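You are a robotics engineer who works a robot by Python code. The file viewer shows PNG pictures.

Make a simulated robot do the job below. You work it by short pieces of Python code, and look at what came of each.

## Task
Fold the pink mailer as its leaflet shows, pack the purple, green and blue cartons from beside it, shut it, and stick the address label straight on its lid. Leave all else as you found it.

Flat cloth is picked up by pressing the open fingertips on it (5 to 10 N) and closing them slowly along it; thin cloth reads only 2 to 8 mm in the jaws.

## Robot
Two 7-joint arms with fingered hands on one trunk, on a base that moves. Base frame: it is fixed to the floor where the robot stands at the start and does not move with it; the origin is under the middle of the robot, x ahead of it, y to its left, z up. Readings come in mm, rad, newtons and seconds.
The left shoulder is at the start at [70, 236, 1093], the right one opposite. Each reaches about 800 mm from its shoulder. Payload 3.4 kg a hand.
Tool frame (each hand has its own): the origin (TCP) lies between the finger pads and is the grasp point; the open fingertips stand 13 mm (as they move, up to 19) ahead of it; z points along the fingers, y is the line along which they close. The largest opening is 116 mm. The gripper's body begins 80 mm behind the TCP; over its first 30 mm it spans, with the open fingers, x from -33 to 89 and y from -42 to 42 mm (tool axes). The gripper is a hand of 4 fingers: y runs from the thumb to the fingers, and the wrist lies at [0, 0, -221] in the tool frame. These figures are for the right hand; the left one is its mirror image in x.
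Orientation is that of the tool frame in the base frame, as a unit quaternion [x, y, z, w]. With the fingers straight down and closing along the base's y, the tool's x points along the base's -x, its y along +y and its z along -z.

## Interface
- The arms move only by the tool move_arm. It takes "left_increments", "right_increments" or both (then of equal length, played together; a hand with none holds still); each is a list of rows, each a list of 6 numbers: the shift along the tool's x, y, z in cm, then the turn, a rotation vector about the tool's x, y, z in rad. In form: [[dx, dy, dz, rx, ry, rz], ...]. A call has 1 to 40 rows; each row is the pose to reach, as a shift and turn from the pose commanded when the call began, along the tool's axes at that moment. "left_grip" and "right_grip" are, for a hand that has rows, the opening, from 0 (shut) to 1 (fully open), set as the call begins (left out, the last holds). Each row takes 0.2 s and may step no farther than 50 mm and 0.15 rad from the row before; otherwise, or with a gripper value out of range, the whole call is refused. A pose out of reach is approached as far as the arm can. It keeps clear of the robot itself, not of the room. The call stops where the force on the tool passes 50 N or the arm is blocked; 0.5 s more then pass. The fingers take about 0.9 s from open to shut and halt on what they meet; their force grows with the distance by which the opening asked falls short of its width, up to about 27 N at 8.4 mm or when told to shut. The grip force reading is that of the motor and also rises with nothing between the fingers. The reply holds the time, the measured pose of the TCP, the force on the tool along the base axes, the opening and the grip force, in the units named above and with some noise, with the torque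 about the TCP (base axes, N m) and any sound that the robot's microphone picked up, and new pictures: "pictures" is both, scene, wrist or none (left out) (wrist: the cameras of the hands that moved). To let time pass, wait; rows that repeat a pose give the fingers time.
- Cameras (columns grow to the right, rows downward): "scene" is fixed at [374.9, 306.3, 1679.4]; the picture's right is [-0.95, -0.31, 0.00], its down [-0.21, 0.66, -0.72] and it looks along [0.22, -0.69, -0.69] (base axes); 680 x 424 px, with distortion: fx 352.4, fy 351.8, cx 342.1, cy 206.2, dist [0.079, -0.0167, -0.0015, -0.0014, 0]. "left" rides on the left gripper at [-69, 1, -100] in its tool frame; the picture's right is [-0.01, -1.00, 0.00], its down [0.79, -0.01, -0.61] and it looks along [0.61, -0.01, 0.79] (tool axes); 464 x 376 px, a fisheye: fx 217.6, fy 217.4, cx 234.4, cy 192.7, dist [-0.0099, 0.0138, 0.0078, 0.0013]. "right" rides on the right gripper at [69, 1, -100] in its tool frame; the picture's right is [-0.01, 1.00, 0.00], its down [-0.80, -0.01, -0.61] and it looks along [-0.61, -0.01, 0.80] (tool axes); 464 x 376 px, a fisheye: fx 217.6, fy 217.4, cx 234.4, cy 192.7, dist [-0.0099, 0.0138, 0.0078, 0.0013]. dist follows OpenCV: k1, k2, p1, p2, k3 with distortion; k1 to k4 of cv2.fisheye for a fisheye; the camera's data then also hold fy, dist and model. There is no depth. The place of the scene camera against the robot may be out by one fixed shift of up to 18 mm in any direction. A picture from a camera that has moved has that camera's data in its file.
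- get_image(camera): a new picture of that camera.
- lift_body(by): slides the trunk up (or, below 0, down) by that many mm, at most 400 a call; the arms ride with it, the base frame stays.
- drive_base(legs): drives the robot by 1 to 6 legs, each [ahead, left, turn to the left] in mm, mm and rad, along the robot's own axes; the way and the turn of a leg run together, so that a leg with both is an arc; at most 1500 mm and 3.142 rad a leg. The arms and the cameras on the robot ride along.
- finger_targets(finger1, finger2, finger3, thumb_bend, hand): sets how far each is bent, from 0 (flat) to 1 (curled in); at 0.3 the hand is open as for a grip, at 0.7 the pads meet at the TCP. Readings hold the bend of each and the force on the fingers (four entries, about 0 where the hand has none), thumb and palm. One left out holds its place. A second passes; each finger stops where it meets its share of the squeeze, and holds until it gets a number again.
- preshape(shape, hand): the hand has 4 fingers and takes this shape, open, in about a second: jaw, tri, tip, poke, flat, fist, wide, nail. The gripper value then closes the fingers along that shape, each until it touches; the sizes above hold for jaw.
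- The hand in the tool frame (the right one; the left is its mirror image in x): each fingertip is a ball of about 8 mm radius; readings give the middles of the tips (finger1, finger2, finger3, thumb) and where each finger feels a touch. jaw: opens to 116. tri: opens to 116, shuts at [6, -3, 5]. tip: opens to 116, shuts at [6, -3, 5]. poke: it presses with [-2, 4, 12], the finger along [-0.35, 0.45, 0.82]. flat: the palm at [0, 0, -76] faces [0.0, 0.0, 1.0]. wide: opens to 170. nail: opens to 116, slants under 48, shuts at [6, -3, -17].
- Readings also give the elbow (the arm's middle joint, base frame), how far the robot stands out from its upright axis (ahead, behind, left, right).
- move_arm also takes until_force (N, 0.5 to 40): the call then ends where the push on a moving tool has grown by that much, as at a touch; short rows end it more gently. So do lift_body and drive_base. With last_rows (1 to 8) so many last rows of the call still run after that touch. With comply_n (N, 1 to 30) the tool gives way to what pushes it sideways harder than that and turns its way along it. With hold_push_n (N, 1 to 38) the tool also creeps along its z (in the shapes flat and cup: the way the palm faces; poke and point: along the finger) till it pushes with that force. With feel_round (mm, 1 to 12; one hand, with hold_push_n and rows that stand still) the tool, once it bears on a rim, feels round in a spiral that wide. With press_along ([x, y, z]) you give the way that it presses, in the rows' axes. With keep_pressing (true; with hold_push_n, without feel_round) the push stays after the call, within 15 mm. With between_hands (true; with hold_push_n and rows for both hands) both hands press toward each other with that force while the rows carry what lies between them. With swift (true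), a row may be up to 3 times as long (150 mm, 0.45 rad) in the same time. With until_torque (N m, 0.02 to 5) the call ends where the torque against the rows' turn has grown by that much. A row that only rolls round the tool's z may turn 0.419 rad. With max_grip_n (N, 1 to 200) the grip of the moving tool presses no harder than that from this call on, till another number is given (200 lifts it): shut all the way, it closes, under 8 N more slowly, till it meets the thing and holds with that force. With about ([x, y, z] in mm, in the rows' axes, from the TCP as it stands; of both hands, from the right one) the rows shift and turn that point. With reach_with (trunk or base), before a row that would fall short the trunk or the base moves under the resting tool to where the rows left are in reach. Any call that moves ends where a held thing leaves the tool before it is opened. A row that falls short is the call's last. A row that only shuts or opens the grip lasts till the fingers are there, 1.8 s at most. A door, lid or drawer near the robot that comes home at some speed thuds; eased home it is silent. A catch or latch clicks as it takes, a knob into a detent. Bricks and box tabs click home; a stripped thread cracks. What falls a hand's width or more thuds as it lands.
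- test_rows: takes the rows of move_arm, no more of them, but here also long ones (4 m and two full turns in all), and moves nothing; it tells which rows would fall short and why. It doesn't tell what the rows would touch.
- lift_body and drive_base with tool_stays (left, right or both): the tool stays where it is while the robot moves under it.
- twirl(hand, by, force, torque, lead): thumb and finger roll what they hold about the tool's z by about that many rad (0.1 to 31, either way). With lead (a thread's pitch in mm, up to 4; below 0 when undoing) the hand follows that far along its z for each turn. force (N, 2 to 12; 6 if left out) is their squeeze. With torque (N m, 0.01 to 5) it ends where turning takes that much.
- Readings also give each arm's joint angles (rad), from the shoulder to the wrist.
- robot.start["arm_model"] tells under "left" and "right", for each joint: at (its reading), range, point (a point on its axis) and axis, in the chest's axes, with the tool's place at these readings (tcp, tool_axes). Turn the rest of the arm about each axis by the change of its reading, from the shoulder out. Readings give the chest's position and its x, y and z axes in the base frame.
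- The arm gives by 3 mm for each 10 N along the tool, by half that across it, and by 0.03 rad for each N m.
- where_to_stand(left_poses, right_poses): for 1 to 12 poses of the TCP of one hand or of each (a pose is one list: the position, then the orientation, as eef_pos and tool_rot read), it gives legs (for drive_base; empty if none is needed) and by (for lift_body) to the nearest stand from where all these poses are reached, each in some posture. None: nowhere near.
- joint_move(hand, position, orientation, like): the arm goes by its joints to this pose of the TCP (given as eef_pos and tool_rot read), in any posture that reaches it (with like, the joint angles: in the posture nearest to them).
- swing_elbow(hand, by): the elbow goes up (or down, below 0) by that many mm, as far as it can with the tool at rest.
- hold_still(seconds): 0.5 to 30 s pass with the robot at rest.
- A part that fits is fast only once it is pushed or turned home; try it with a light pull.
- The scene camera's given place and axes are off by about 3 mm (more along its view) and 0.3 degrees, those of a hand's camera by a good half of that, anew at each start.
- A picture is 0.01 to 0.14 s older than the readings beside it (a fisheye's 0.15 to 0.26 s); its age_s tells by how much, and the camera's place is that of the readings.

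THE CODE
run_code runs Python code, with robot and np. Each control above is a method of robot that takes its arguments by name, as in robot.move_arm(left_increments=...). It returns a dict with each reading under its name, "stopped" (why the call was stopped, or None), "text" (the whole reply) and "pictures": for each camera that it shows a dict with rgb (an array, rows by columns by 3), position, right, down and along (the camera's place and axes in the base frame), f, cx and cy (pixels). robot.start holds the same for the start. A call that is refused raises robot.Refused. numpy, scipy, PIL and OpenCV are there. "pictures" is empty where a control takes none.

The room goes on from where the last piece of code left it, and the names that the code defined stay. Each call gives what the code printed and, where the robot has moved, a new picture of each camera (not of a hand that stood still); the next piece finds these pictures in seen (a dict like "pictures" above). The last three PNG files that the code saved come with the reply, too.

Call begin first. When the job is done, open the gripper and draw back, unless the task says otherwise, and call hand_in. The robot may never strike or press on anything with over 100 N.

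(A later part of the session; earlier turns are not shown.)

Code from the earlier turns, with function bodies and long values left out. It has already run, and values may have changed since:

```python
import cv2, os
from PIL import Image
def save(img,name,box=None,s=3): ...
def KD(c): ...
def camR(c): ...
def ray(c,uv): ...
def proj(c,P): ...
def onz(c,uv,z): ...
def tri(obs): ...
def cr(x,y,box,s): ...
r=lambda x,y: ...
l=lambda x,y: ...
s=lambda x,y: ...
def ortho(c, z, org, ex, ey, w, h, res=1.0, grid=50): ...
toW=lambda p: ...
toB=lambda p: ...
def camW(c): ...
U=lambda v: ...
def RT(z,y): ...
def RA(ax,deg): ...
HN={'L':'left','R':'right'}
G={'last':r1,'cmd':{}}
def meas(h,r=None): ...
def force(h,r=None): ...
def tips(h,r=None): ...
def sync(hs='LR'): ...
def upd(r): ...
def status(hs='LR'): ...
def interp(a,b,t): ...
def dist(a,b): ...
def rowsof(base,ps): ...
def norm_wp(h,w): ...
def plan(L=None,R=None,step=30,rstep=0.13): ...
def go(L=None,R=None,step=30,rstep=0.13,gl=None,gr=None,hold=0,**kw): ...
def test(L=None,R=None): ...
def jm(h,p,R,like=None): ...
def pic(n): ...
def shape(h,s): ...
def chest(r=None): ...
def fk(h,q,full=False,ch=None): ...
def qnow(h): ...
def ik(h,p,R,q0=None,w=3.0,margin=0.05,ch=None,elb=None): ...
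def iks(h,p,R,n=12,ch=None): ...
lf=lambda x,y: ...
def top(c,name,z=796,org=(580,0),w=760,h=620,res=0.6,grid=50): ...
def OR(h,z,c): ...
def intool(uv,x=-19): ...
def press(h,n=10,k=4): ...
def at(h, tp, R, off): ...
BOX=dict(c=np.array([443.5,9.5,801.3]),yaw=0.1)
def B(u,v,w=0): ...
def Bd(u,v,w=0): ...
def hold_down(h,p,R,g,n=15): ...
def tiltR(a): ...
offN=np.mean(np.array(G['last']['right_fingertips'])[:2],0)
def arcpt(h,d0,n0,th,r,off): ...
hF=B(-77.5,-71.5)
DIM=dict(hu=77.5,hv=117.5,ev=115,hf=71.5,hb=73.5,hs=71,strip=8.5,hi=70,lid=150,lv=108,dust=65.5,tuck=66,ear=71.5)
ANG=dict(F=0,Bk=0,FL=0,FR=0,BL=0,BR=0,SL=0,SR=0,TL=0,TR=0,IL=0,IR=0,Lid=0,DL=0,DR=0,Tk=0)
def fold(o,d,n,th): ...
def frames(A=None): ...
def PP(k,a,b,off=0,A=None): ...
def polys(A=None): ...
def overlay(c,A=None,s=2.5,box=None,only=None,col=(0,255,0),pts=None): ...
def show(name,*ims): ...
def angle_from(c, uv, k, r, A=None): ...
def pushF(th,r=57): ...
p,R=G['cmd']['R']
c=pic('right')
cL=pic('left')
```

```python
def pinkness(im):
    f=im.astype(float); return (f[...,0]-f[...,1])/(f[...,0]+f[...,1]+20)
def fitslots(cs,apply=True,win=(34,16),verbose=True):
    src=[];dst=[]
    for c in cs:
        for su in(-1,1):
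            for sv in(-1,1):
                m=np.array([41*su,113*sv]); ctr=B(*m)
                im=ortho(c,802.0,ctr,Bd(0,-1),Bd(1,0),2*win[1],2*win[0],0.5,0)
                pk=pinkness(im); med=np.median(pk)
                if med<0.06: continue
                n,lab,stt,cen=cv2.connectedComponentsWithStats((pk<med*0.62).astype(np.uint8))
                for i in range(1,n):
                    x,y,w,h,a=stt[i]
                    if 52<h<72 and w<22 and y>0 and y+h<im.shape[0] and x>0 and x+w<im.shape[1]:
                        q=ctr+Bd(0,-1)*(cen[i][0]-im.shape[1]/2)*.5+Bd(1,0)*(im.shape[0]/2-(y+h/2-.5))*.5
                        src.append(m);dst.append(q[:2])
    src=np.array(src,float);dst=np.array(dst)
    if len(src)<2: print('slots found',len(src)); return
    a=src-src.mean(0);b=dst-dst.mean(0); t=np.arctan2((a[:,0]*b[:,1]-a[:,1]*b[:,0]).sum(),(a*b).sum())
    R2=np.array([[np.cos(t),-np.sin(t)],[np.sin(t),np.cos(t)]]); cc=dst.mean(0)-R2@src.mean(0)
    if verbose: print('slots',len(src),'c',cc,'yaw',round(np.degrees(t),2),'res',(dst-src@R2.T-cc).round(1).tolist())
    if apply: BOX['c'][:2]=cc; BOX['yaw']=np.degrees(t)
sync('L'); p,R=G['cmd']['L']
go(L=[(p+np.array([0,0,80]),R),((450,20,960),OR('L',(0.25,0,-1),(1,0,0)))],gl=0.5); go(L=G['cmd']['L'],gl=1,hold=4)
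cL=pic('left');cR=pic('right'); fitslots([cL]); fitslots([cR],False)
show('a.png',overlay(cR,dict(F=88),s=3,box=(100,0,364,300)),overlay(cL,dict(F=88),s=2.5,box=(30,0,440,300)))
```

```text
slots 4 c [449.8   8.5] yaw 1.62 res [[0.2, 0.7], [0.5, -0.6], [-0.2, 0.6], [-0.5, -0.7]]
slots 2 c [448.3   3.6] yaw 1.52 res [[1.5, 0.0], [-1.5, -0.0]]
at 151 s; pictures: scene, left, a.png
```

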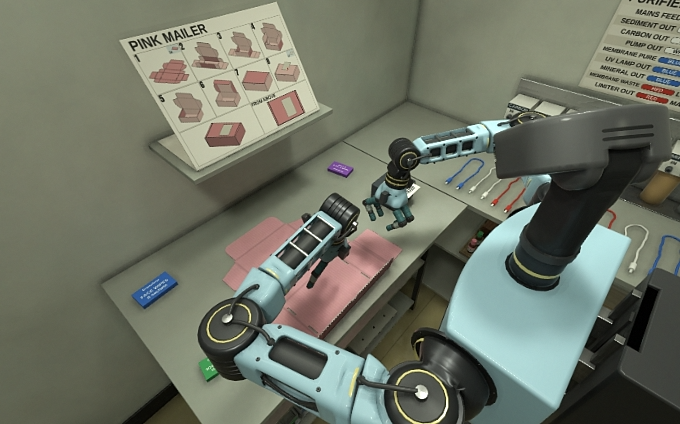

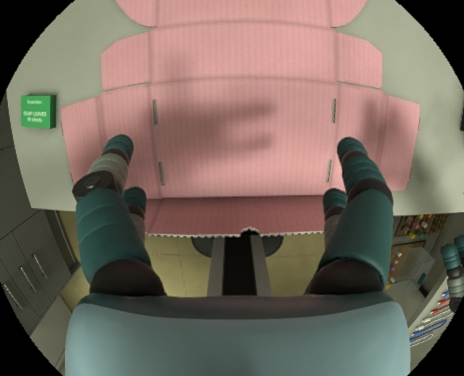

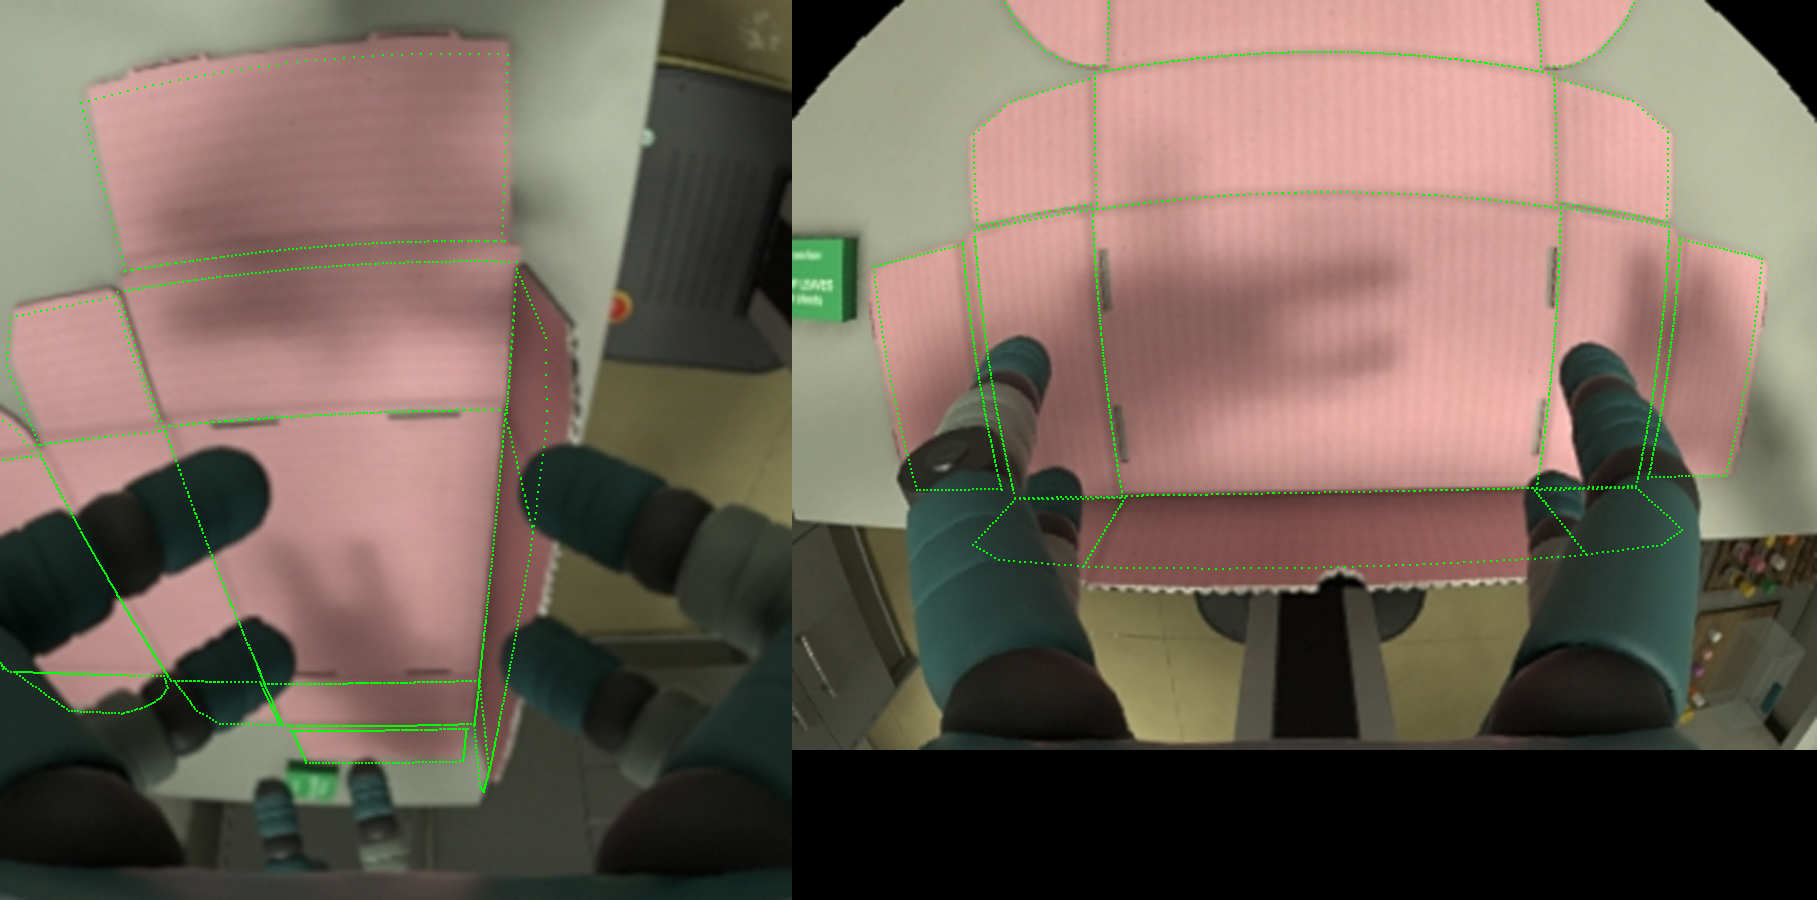

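```python
print(angle_from(cL,(193,235.5),'F',71.5))
ANG['F']=80
def tiltL(a): return OR('L',(np.sin(np.radians(a)),0,-np.cos(np.radians(a))),Bd(0,1))
go(R=((500,-330,1000),OR('R',(0.1,0.35,-1),(0.3,-1,0))))
pp=PP('F',42,0)
go(L=[((400,20,930),OR('L',(0.2,0,-1),(1,1,0))),(PP('F',110,0),tiltL(10))],gl=0.4)
go(L=(pp,tiltL(10)),step=15,hold=2); status('L')
go(L=G['cmd']['L'],gl=0,hold=4,max_grip_n=18); status('L')
```

```text
[(78.1, 61.9), (-9.1, 81.5)]
   off L 8.2 0.006
L p [364.9   2.9 842.6] z [0.17, -0.0, -0.99] y [-0.99, -0.03, -0.17] F [ 0.2 -0.6 -0.5] w 45.2 ff [0.1, 0.0, 0.0, 0.0, 0.1, 0.0] q [1.07, 0.37, -1.55, 1.95, -2.24, 1.58, 1.6] elb [ 299.9  309.2 1071.4] err [-0.1 -3.1 -0.1]
L p [365.2   2.9 842.7] z [0.17, -0.0, -0.99] y [-0.99, -0.03, -0.17] F [-0.3  0.1 -0.3] w 0.1 ff [16.9, 15.8, 14.4, 0.1, 18.2, 0.0] q [1.07, 0.37, -1.55, 1.95, -2.24, 1.58, 1.59] elb [ 299.6  310.9 1071.7] err [ 0.2 -3.2  0. ]
at 161 s; pictures: scene, right, left
```

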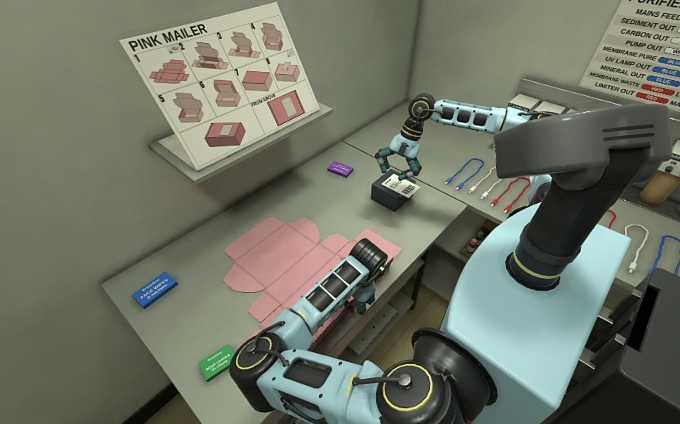

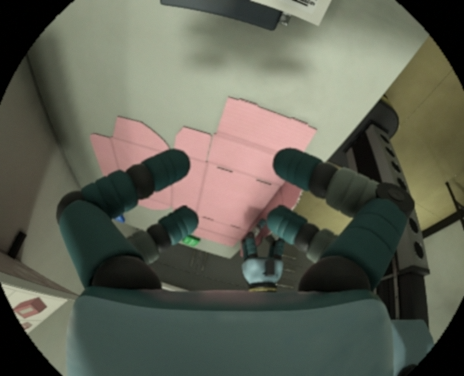

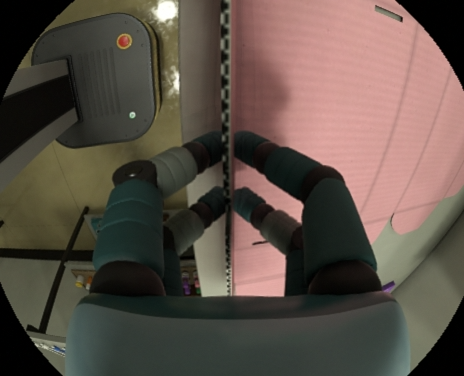

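```python
def go(L=None,R=None,step=30,rstep=0.13,gl=None,gr=None,hold=0,**kw):
    P=plan(L,R,step,rstep)
    for h in P: P[h]+=[P[h][-1]]*hold
    n=len(next(iter(P.values())))
    for i in range(0,n,40):
        a=dict(kw)
        for h in P: a[HN[h]+'_increments']=rowsof(G['cmd'][h],P[h][i:i+40])
        if i==0:
            if gl is not None: a['left_grip']=gl
            if gr is not None: a['right_grip']=gr
        r=robot.move_arm(**a); G['last']=r
        bad='out of reach' in r['text'] or 'short by' in r['text']
        for ln in r['text'].split('\n'):
            if any(w in ln.lower() for w in('sound','click','thud','heard','short by','out of reach')): print('   !!',ln)
        for h in P:
            G['cmd'][h]=P[h][i:i+40][-1]
            d,an=dist(G['cmd'][h],meas(h))
            if r['stopped'] or bad or d>15 or 'hold_push_n' in kw or 'comply_n' in kw:
                if not r['stopped'] and (d>15): print('   off',h,round(d,1),round(an,3))
                sync(h)
        if r['stopped']: print('   STOP',r['stopped'][:90]); break
        if bad: break
    return r
sync('LR')
p,R=G['cmd']['L']; PIN=(p.copy(),R.copy())
go(L=[(p+np.array([0,0,30]),R),(p+np.array([5,0,150]),tiltL(-5))],step=12,hold=3); status()
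cR=pic('right'); cS=pic('scene'); show('a.png',overlay(cR,s=3,box=(50,0,400,300),only=[]),overlay(cS,s=3,box=(170,170,430,400),only=[]))
```

```text
L p [369.7   2.9 993.3] z [-0.09, 0.0, -1.0] y [-1.0, -0.03, 0.09] F [1.2 0.5 0.1] w 0.1 ff [16.8, 16.5, 15.9, 0.0, 17.4, 0.1] q [1.43, 0.34, -1.38, 1.85, -1.57, 1.75, 1.53] elb [ 332.1  301.9 1163.3] err [-0.5  0.   0.6]
R p [ 498.9 -331.1 1001. ] z [0.1, 0.33, -0.94] y [-0.94, -0.28, -0.19] F [-0.1 -0.4  0.6] w 43.0 ff [0.0, 0.0, 0.0, 0.1, 0.1, 0.0] q [1.65, 1.24, -1.61, 1.62, -1.27, 1.38, 0.03] elb [ 181.8 -486.4 1202.7] err [0.1 0.  0. ]
at 165 s; pictures: scene, left, a.png
```

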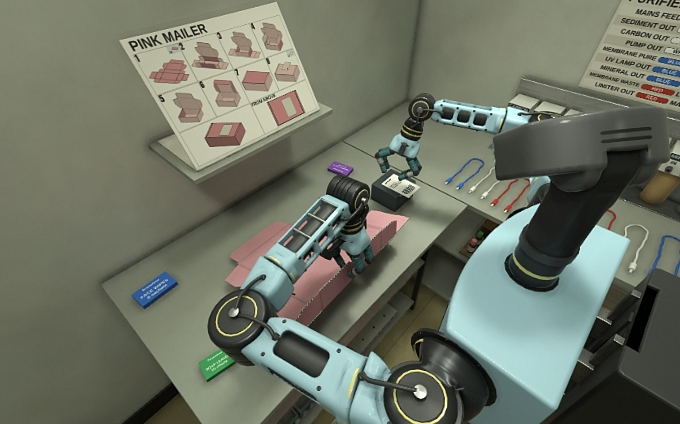

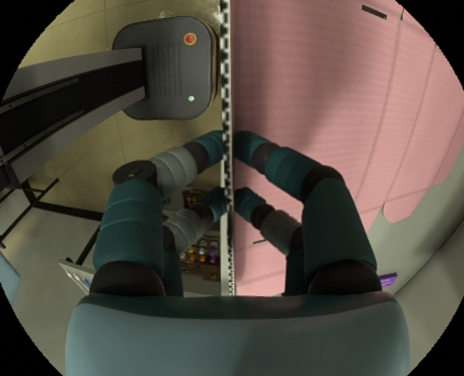

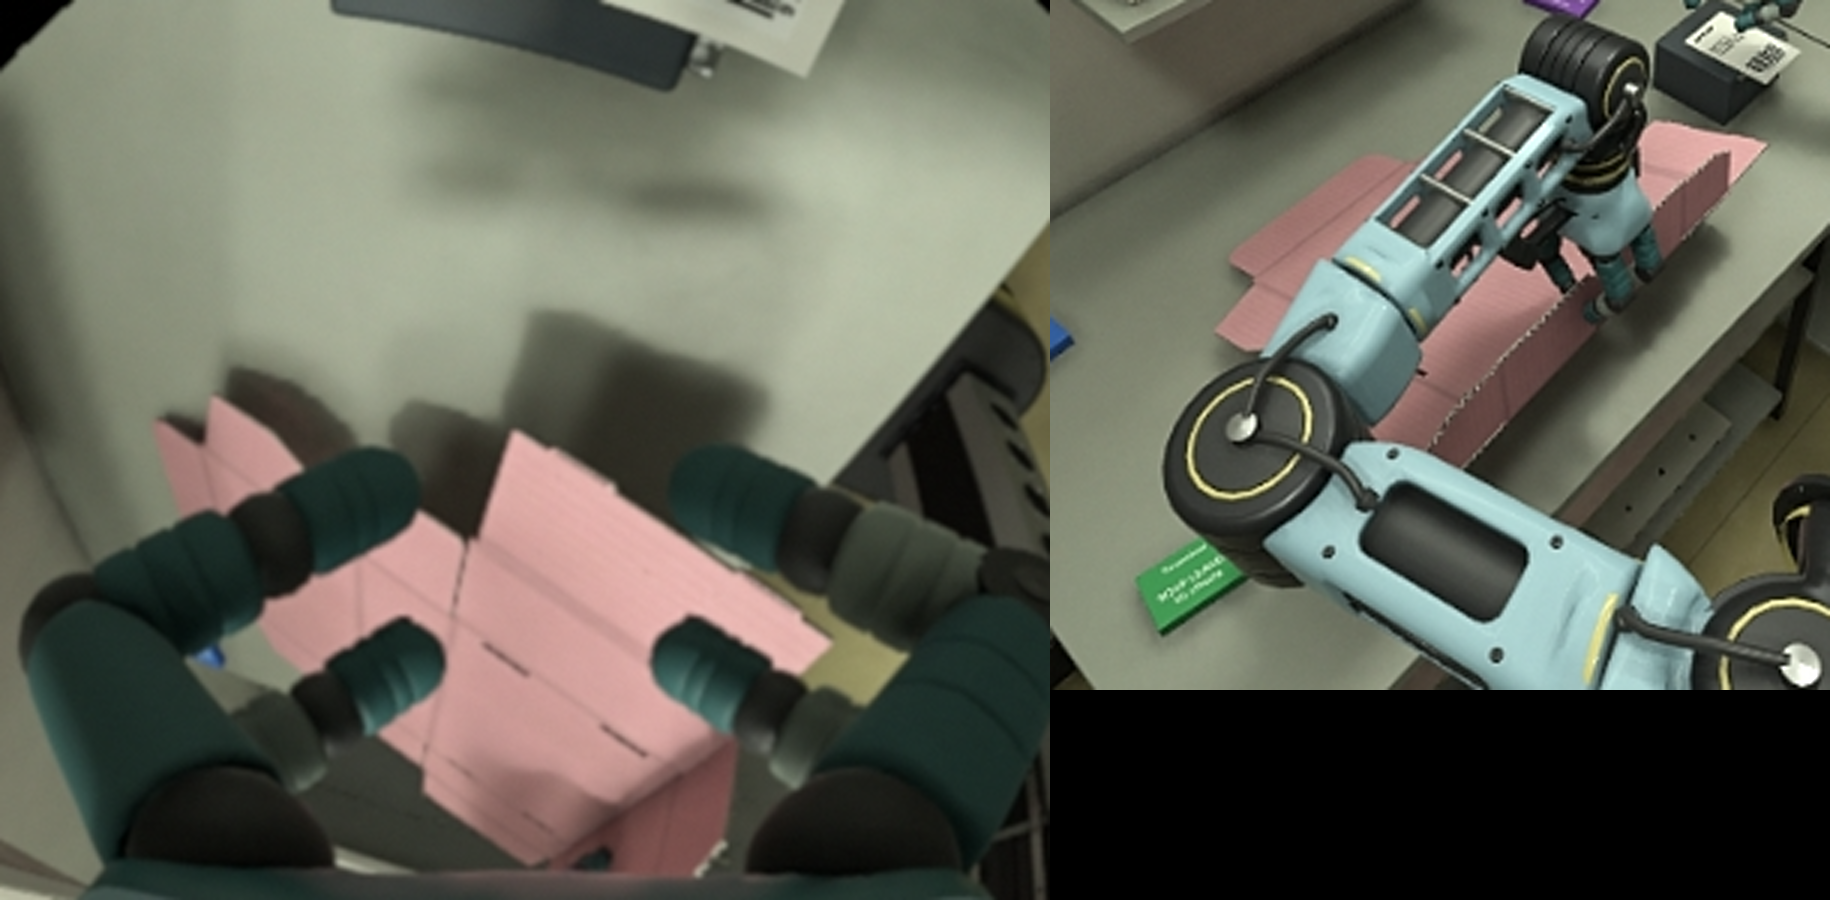

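```python
def ony(c,uv,y):
    d=ray(c,uv); return c['position']+d*(y-c['position'][1])/d[1]
rc=lambda x,y:cr(x,y,(50,0),3)
print('dust corners',ony(cR,rc(215,396),-160),ony(cR,rc(277,432),-161),'tuck corner',ony(cR,rc(156,420),-88))
print('side flap corners',ony(cR,rc(514,430),-258),ony(cR,rc(832,644),-262))
ac=lambda x,y:cr(x-1050,y,(170,170),3)
print(tri([(cR,rc(832,644)),(cS,ac(1768,145))]))
shape('R','jaw')
offJ=np.array([0,43.,5])
def lidC(th,twist=0,r=128,v=-140,yaw=35,tilt=45,off=10):
    o,d,n,e=frames(dict(Bk=th))['Bk']; tp=o+d*r+e*v-n*off
    o,d,n,e=frames(dict(Bk=th+twist))['Bk']
    m=d*np.sin(np.radians(yaw))+e*np.cos(np.radians(yaw)); z=m*np.sin(np.radians(tilt))-n*np.cos(np.radians(tilt))
    return at('R',tp,OR('R',z,np.cross(m,n)),offJ)
c_save=BOX['c'].copy(); BOX['c'][0]-=18
for th in (9.5,30,60,90,105):
    P=lidC(th,-9.5 if th<10 else -th*0.2); q,e=ik('R',*P); print(th,P[0],P[1][:,2].round(2).tolist(),'tip',P[0]+P[1]@offJ,'wrist',P[0]-221*P[1][:,2],np.round(q,2).tolist(),round(e,1))
```

```text
dust corners [ 689.2 -160.   838.4] [ 640.  -161.   851.5] tuck corner [766.8 -88.  812.2]
side flap corners [ 513.9 -258.   896.7] [ 381.2 -262.   947.2]
(array([ 380.5, -259.8,  945.8]), array([0.8, 0.8]))
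9.5 [ 655.8 -103.2  846.5] [0.39, 0.59, -0.71] tip [ 641.  -125.7  812.6] wrist [ 569.8 -233.7 1002.8] [1.14, 0.5, -1.44, 0.97, -1.25, 0.67, -0.86] 0.0
30 [ 628.6 -104.   893.9] [0.64, 0.6, -0.48] tip [ 629.  -126.   856.6] wrist [ 486.9 -236.1 1000.2] [1.15, 0.79, -1.58, 1.5, -1.89, 0.17, -0.35] 0.0
60 [ 570.3 -105.6  941.3] [0.78, 0.6, -0.17] tip [ 585.8 -127.2  907.2] wrist [ 397.9 -238.6  979.3] [1.26, 0.97, -1.89, 1.85, -1.07, -0.46, -1.42] 0.0
90 [ 495.  -107.8  954.4] [0.78, 0.6, 0.17] tip [ 523.2 -129.   929.3] wrist [ 322.4 -240.7  917.5] [0.76, 1.04, -1.59, 1.93, -1.66, -0.77, -1.45] 0.0
105 [ 457.  -108.9  946.4] [0.73, 0.6, 0.33] tip [ 489.7 -129.9  927.5] wrist [ 295.9 -241.5  873.6] [0.63, 1.0, -1.58, 1.85, -1.91, -0.99, -1.46] 0.0
at 166 s; pictures: scene, right
```

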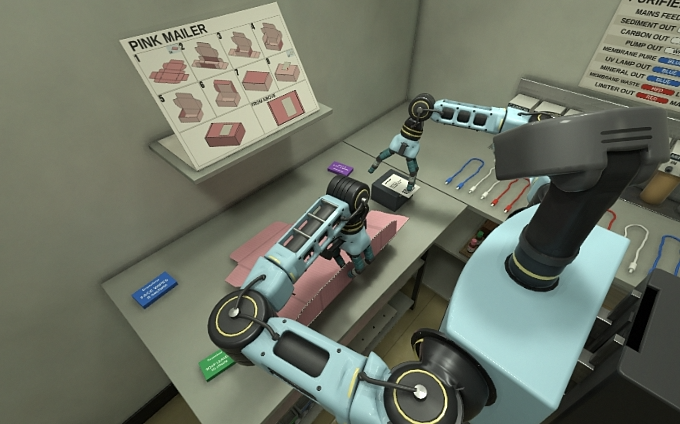

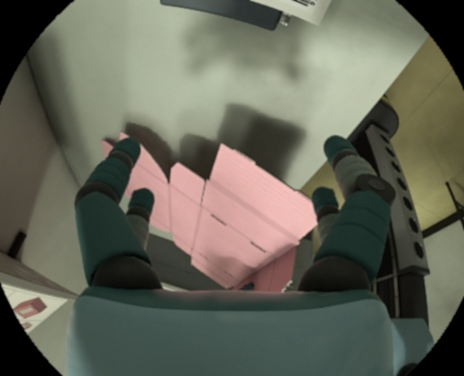

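```python
upd(robot.lift_body(by=-50,tool_stays='both')); sync(); status()
def lidC(th,twist=0,r=138,v=-140,yaw=20,tilt=45,off=10):
    o,d,n,e=frames(dict(Bk=th))['Bk']; tp=o+d*r+e*v-n*off
    o,d,n,e=frames(dict(Bk=th+twist))['Bk']
    m=d*np.sin(np.radians(yaw))+e*np.cos(np.radians(yaw)); z=m*np.sin(np.radians(tilt))-n*np.cos(np.radians(tilt))
    return at('R',tp,OR('R',z,np.cross(m,n)),offJ)
P=lidC(9.5,-9.5); out=np.array([-5,-75,0.])
wp=[(P[0]+out+np.array([-20,-20,130]),P[1]),(P[0]+out,P[1]),P]
print([w[0] for w in wp]); test(R=wp)
go(R=wp[0],gr=0.6); go(R=(P[0]+out+np.array([0,0,40]),P[1]),step=15,hold=1,until_force=4); status('R'); print(tips('R'))
```

```text
L p [370.1   3.8 993. ] z [-0.09, 0.0, -1.0] y [-1.0, -0.03, 0.09] F [0.4 0.2 0. ] w 0.1 ff [16.9, 16.0, 15.0, 0.0, 18.0, 0.0] q [1.51, 0.32, -1.31, 1.83, -1.48, 1.82, 1.54] elb [ 336.5  297.6 1143.6] err [0. 0. 0.]
R p [ 497.2 -331.4 1002. ] z [0.1, 0.33, -0.94] y [-0.94, -0.28, -0.19] F [-0.4 -0.1  0.1] w 115.6 ff [0.0, 0.1, 0.0, 0.1, 0.0, 0.1] q [1.72, 1.23, -1.56, 1.6, -1.24, 1.5, 0.06] elb [ 184.  -483.5 1167.7] err [0. 0. 0.]
[array([ 634.4, -194.9,  978.2]), array([ 654.4, -174.9,  848.2]), array([659.4, -99.9, 848.2])]
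every row is in reach
right fingertips at the last pose, as now bent (base frame): [[715.0, -454.0, 799.0], [687.0, -428.0, 799.0], [751.0, -359.0, 892.0], [779.0, -385.0, 892.0]]
R p [ 656.1 -174.1  886.2] z [0.22, 0.67, -0.7] y [-0.23, -0.67, -0.71] F [-0.  -0.4 -0.4] w 69.3 ff [0.0, 0.0, 0.0, 0.0, 0.0, 0.1] q [1.29, 0.57, -1.36, 0.8, -1.03, 1.1, -1.26] elb [ 302.5 -362.2 1085.9] err [ 1.8  0.8 -2. ]
[[ 665.9 -204.6  852.4]
 [ 629.8 -192.1  853. ]
 [ 649.1 -136.8  911.8]
 [ 685.7 -147.2  912.8]]
at 174 s; pictures: scene, right
```

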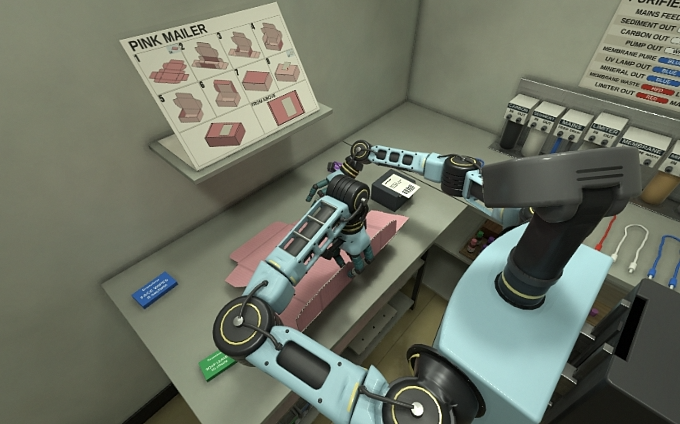

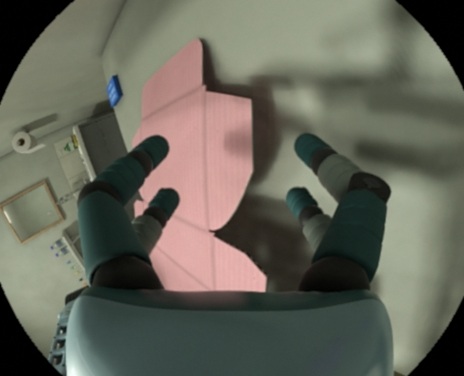

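```python
go(R=wp[1:],step=10,hold=1,until_force=5); status('R'); print(tips('R'))
c1=pic('right')
p,R=PIN
go(L=[(p+np.array([-12,0,60]),tiltL(5)),(p+np.array([-18,0,12]),R),(p+np.array([-18,0,0.5]),R)],step=8,hold=2); status()
c2=pic('right'); show('a.png',overlay(c1,s=2,only=[]),overlay(c2,dict(Bk=10),s=2))
```

```text
R p [ 660.1 -100.   848.1] z [0.22, 0.67, -0.71] y [-0.23, -0.67, -0.71] F [-0.  -0.1 -0.5] w 69.3 ff [0.0, 0.1, 0.0, 0.0, 0.0, 0.0] q [1.24, 0.4, -1.38, 0.73, -1.07, 0.99, -1.22] elb [ 315.2 -315.  1069.3] err [ 0.7 -0.1 -0.1]
[[ 669.7 -130.6  814.4]
 [ 633.6 -118.   815. ]
 [ 653.2  -62.6  873.6]
 [ 689.7  -73.1  874.5]]
L p [346.8   2.  843.2] z [0.17, 0.0, -0.99] y [-0.99, -0.03, -0.17] F [ 0.8  0.7 -0.5] w 0.1 ff [18.2, 15.4, 15.6, 0.0, 18.4, 0.0] q [1.39, 0.36, -1.7, 2.07, -1.98, 1.51, 1.78] elb [ 329.2  302.3 1094.5] err [-0.5 -0.9  0. ]
R p [ 660.3 -100.   848.6] z [0.22, 0.67, -0.71] y [-0.23, -0.67, -0.71] F [-1.1 -0.6  0. ] w 69.8 ff [0.0, 0.7, 0.0, 0.0, 0.0, 0.0] q [1.27, 0.4, -1.45, 0.73, -1.01, 0.97, -1.23] elb [ 315.6 -318.  1073.9] err [ 0.9 -0.1  0.4]
at 184 s; pictures: scene, right, left, a.png
```

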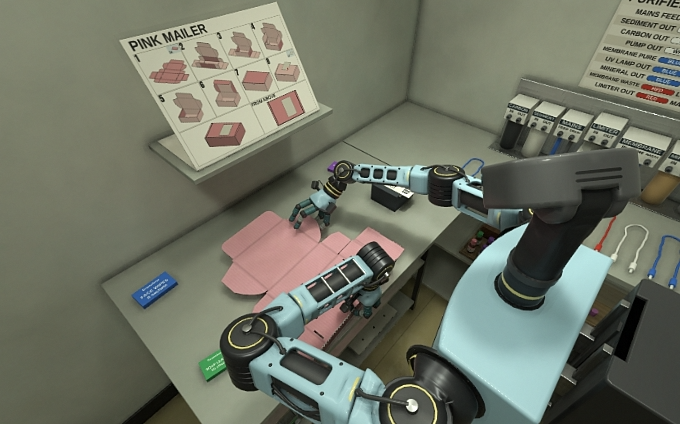

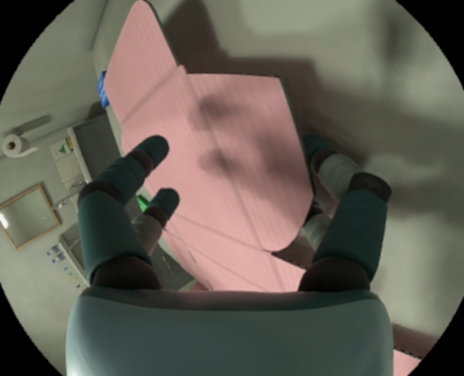

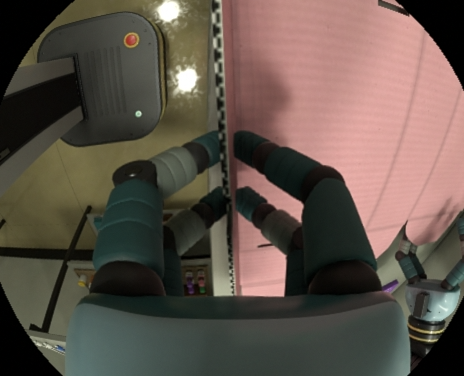

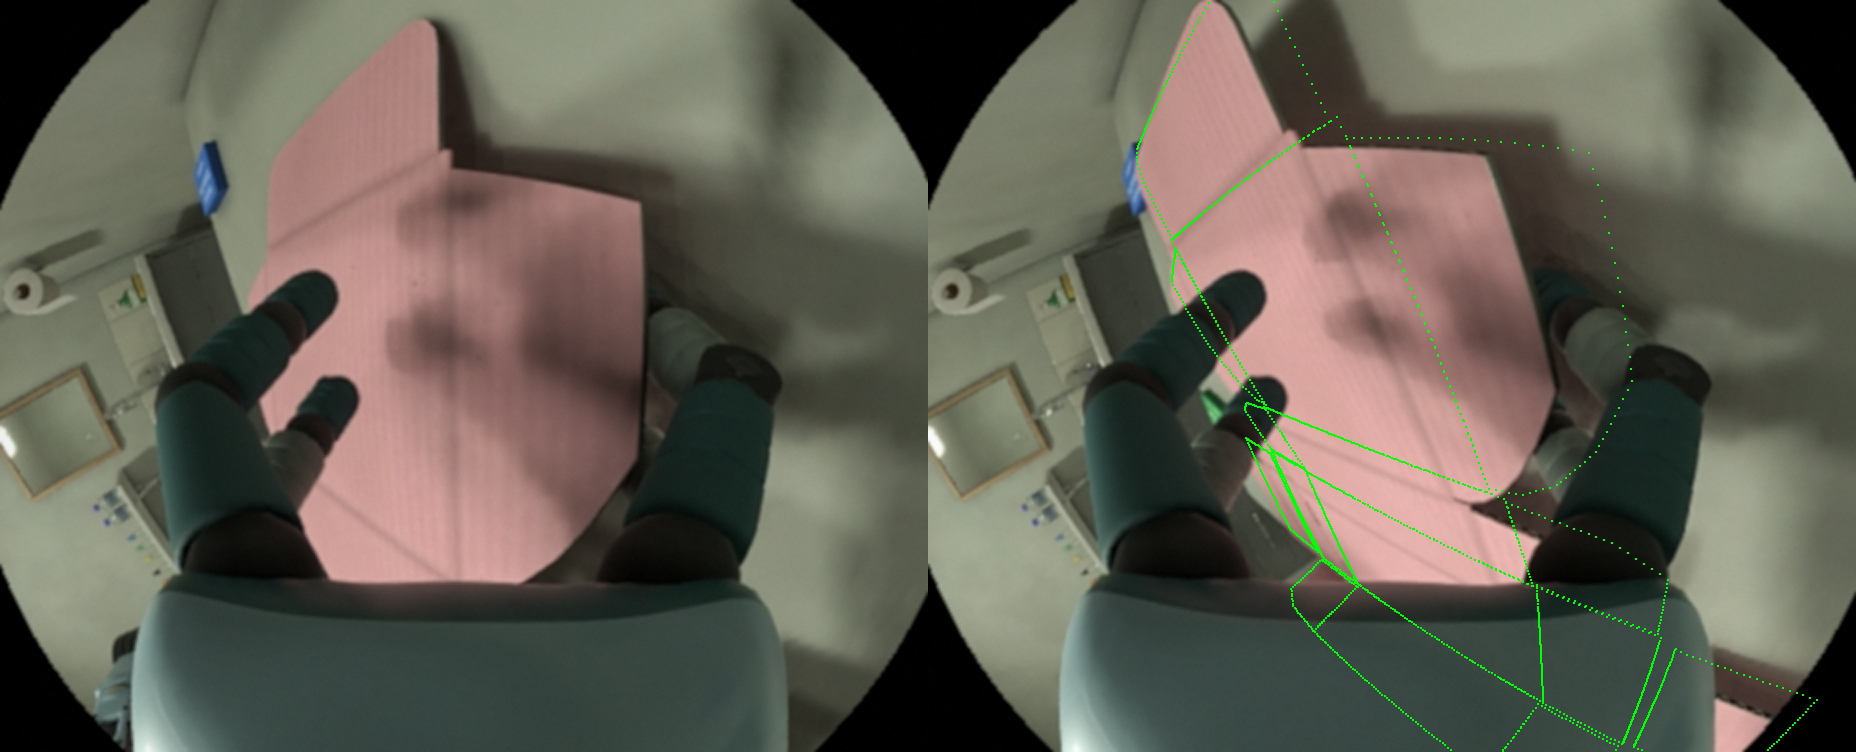

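```python
p,R=G['cmd']['L']
go(L=(p,R),gl=0.35,hold=3)
go(L=(p-R[:,2]*70,R),step=15)
for cd in((-1,0,0),(-1,0.2,0),(-1,0.4,0)):
    q,e=ik('L',np.array([402,50,815.]),OR('L',(0,0,-1),cd),q0=qnow('L')+np.array([0,0,0,0,0,0,1])); print(cd,np.round(q,2).tolist(),round(e,1))
NL=OR('L',(0,0,-1),(-1,0.12,0))
go(L=[((390,40,920),OR('L',(0,0,-1),(-0.5,1,0))),((402,45,920),NL)],gl=0.7,hold=2); status('L')
cL=pic('left'); fitslots([cL]); show('a.png',overlay(cL,dict(Bk=10),s=2.5))
```

```text
(-1, 0, 0) [1.3, 0.49, -1.62, 1.83, -1.86, 1.46, 2.94] 0.0
(-1, 0.2, 0) [1.31, 0.49, -1.64, 1.83, -1.85, 1.45, 2.74] 0.0
(-1, 0.4, 0) [1.32, 0.48, -1.65, 1.83, -1.84, 1.44, 2.56] 0.0
L p [401.6  45.9 921.2] z [-0.0, -0.01, -1.0] y [-0.12, -0.99, 0.01] F [-0.7  0.1 -0.3] w 81.3 ff [0.1, 0.0, 0.0, 0.0, 0.0, 0.1] q [1.43, 0.49, -1.44, 1.9, -1.67, 1.67, 2.85] elb [ 321.2  340.7 1118.4] err [-0.4  0.9  1.2]
slots found 1
at 191 s; pictures: scene, left, a.png
```

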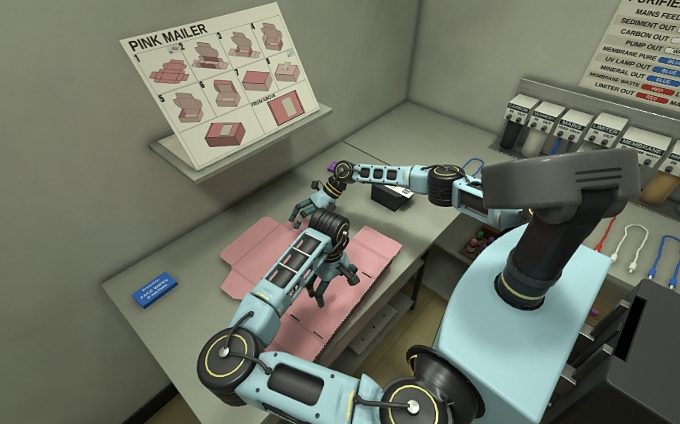

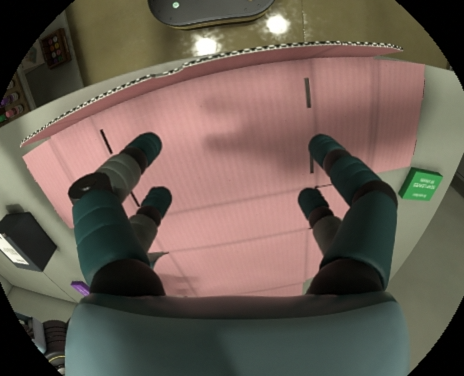

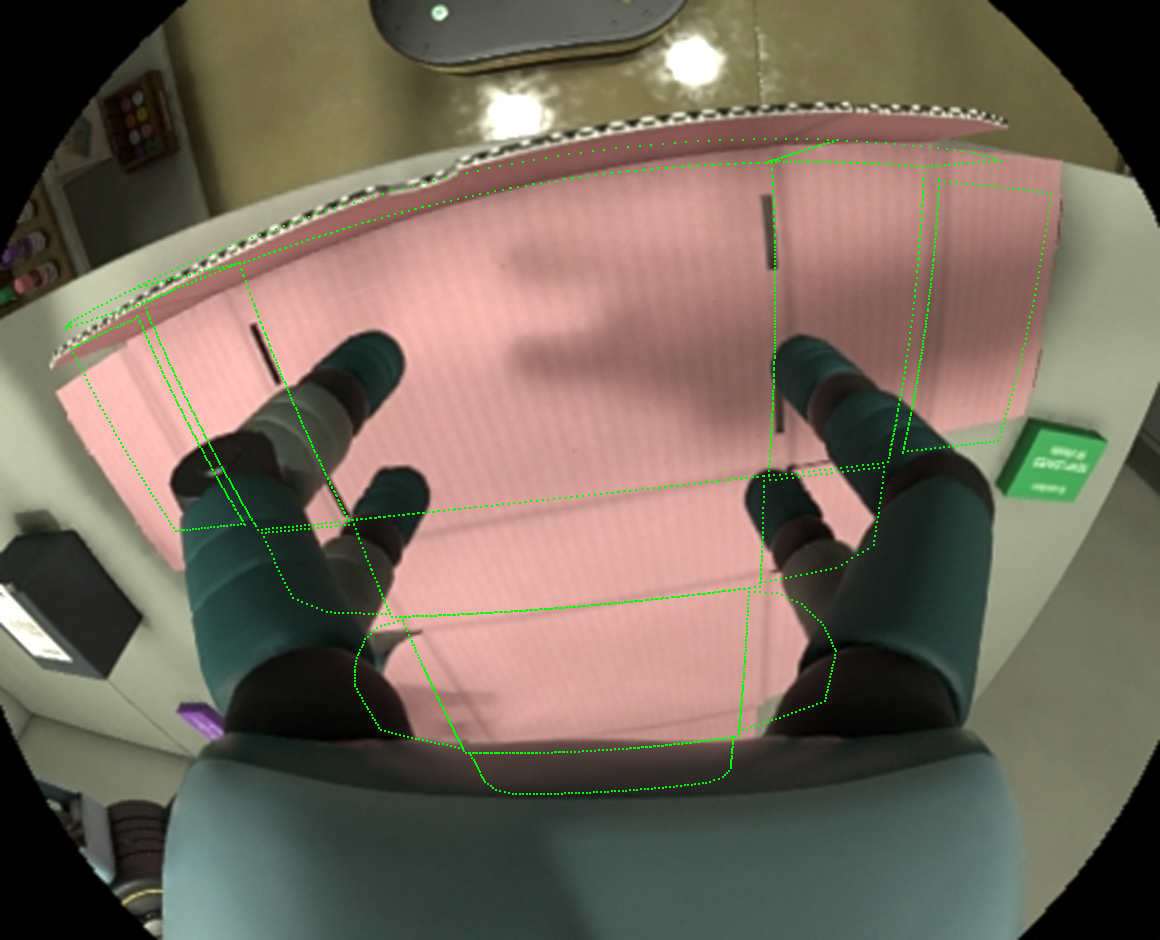

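```python
BOX['yaw']=6; BOX['c'][:2]=(431,9)
fitslots([cL],win=(40,20))
hp=B(-33,25); NL=OR('L',(0,0,-1),Bd(-1,0.15))
go(L=((hp[0],hp[1],860),NL),step=15)
hold_down('L',hp,NL,0.7,22); status()
cL=pic('left');cR=pic('right'); fitslots([cL]); show('a.png',overlay(cL,dict(Bk=8),s=2),overlay(cR,dict(Bk=8),s=2))
```

```text
slots found 1
   STOP stopped in row 5 (left hand): the force on the tool changed by as much as was asked; the c
L p [394.7  30.  813.9] z [0.0, -0.0, -1.0] y [-0.05, -1.0, 0.0] F [ 1.9 -0.3 20.9] w 80.2 ff [5.4, 3.4, 5.5, 0.1, 7.5, 0.1] q [1.26, 0.43, -1.58, 1.82, -1.89, 1.5, 2.93] elb [ 317.7  324.1 1068.1] err [0. 0. 0.]
R p [ 660.  -100.3  848.1] z [0.22, 0.67, -0.71] y [-0.23, -0.67, -0.71] F [-0.5 -0.3 -0.9] w 70.0 ff [0.0, 1.8, 0.0, 0.0, 0.0, 0.0] q [1.27, 0.4, -1.44, 0.72, -1.01, 0.97, -1.24] elb [ 316.5 -313.8 1075.1] err [ 0.6 -0.4 -0.1]
slots found 0
at 196 s; pictures: scene, left, a.png
```

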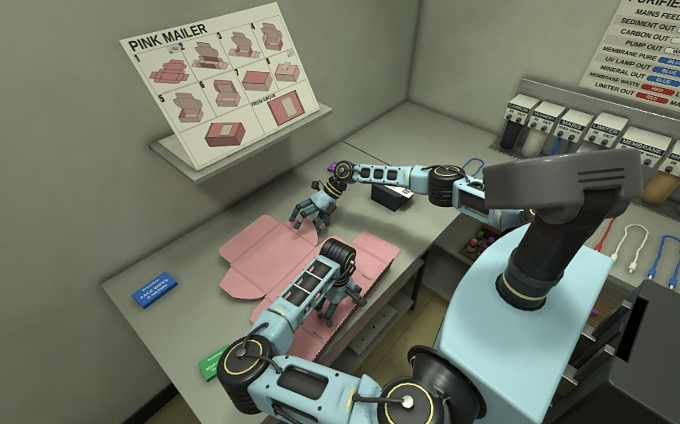

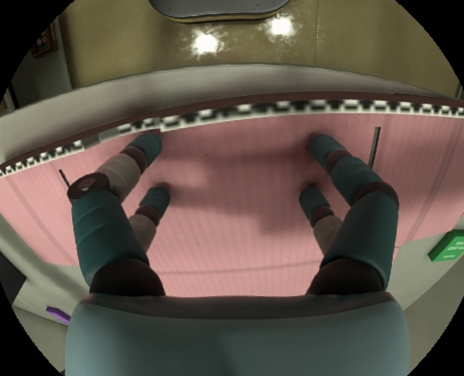

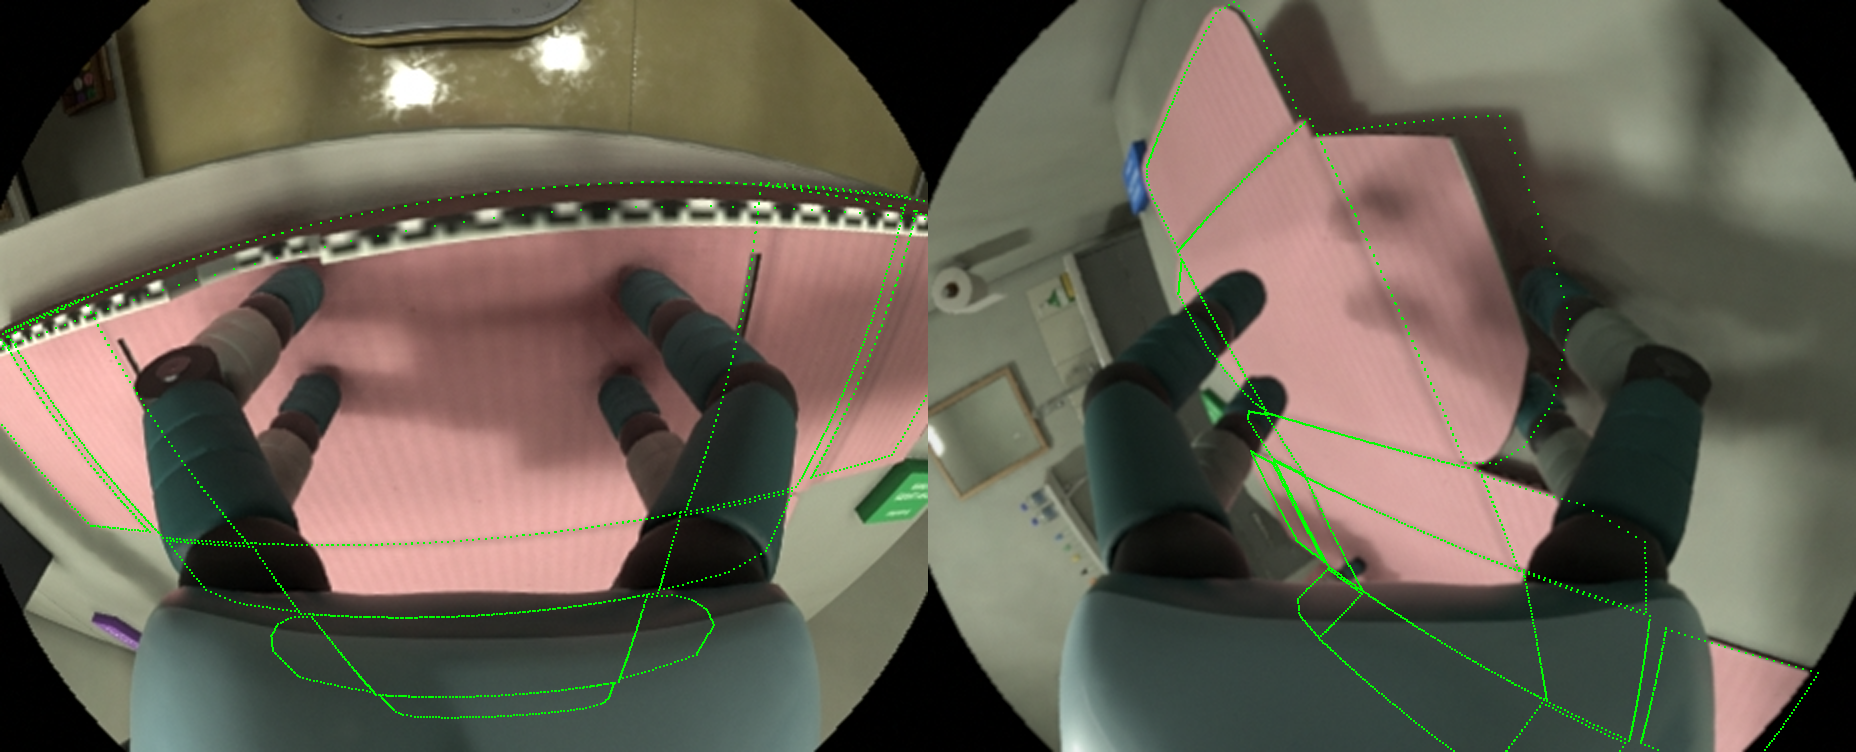

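```python
BOX['yaw']=6.3
kw=dict(r=138,v=-131,yaw=14)
P=lidC(9.7,-9.7,**kw); print(P[0]+P[1]@offJ)
test(R=[P]+[lidC(t,-0.3*t-3,**kw) for t in (20,40,60,80,100)])
go(R=P,step=5,hold=1); status('R')
for th in (18,30,42,55):
    go(R=lidC(th,-0.3*th-3,**kw),step=8,hold=1); print(th,force('R'),force('L'),G['last']['right_finger forces'],G['last'].get('right_touch'))
cR=pic('right'); cS=pic('scene'); A=dict(Bk=38,Lid=22,DR=20); show('a.png',overlay(cR,A,s=2),overlay(cS,A,s=3,box=(170,140,430,400)))
```

```text
[659.3 -97.6 814.7]
right hand would fall short: row 1 (row 1: the arm is stretched; short by 10.0 mm and 0.07 rad; another posture of the arm reaches the last pose; with reach_with the robot looks for a place from which the rows are in reach)
right fingertips at the last pose, as now bent (base frame): [[592.0, -367.0, 957.0], [582.0, -353.0, 923.0], [553.0, -282.0, 960.0], [563.0, -295.0, 994.0]]
   !! right hand out of reach, approached as far as the arm can: row 5 (row 5: the arm is stretched; short by 5.0 mm and 0.035 rad)
R p [662.3 -81.7 850. ] z [0.14, 0.7, -0.7] y [-0.14, -0.69, -0.71] F [-0.7 -4.4 -1. ] w 70.0 ff [0.0, 3.7, 0.0, 0.0, 0.0, 0.0] q [1.31, 0.08, -1.33, 0.17, -1.01, 1.22, -1.54] elb [ 331.5 -230.8 1079.4] err [0. 0. 0.]
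18 [ 2.1 -3.1 -2. ] [ 2.2  2.1 21.2] [0.1, 3.4, 0.1, 0.1, 0.0, 0.0] [None, [-20.6, 38.2, -4.0], None, None]
30 [-0.1 -0.7 -4.3] [ 2.2  1.  22.7] [0.1, 3.1, 0.0, 0.0, 0.1, 0.1] [None, [-20.3, 39.4, -2.2], None, None]
42 [ 1.9 -0.3 -3.7] [ 1.4 -1.  22.5] [0.0, 3.0, 0.1, 0.0, 0.0, 0.0] [None, [-19.2, 37.0, 4.0], None, None]
55 [ 0.8 -1.2 -3.3] [ 1.1  0.4 22.2] [0.0, 3.1, 0.0, 0.0, 0.0, 0.0] [None, [-21.0, 38.2, 5.6], None, None]
at 204 s; pictures: scene, right, a.png
```

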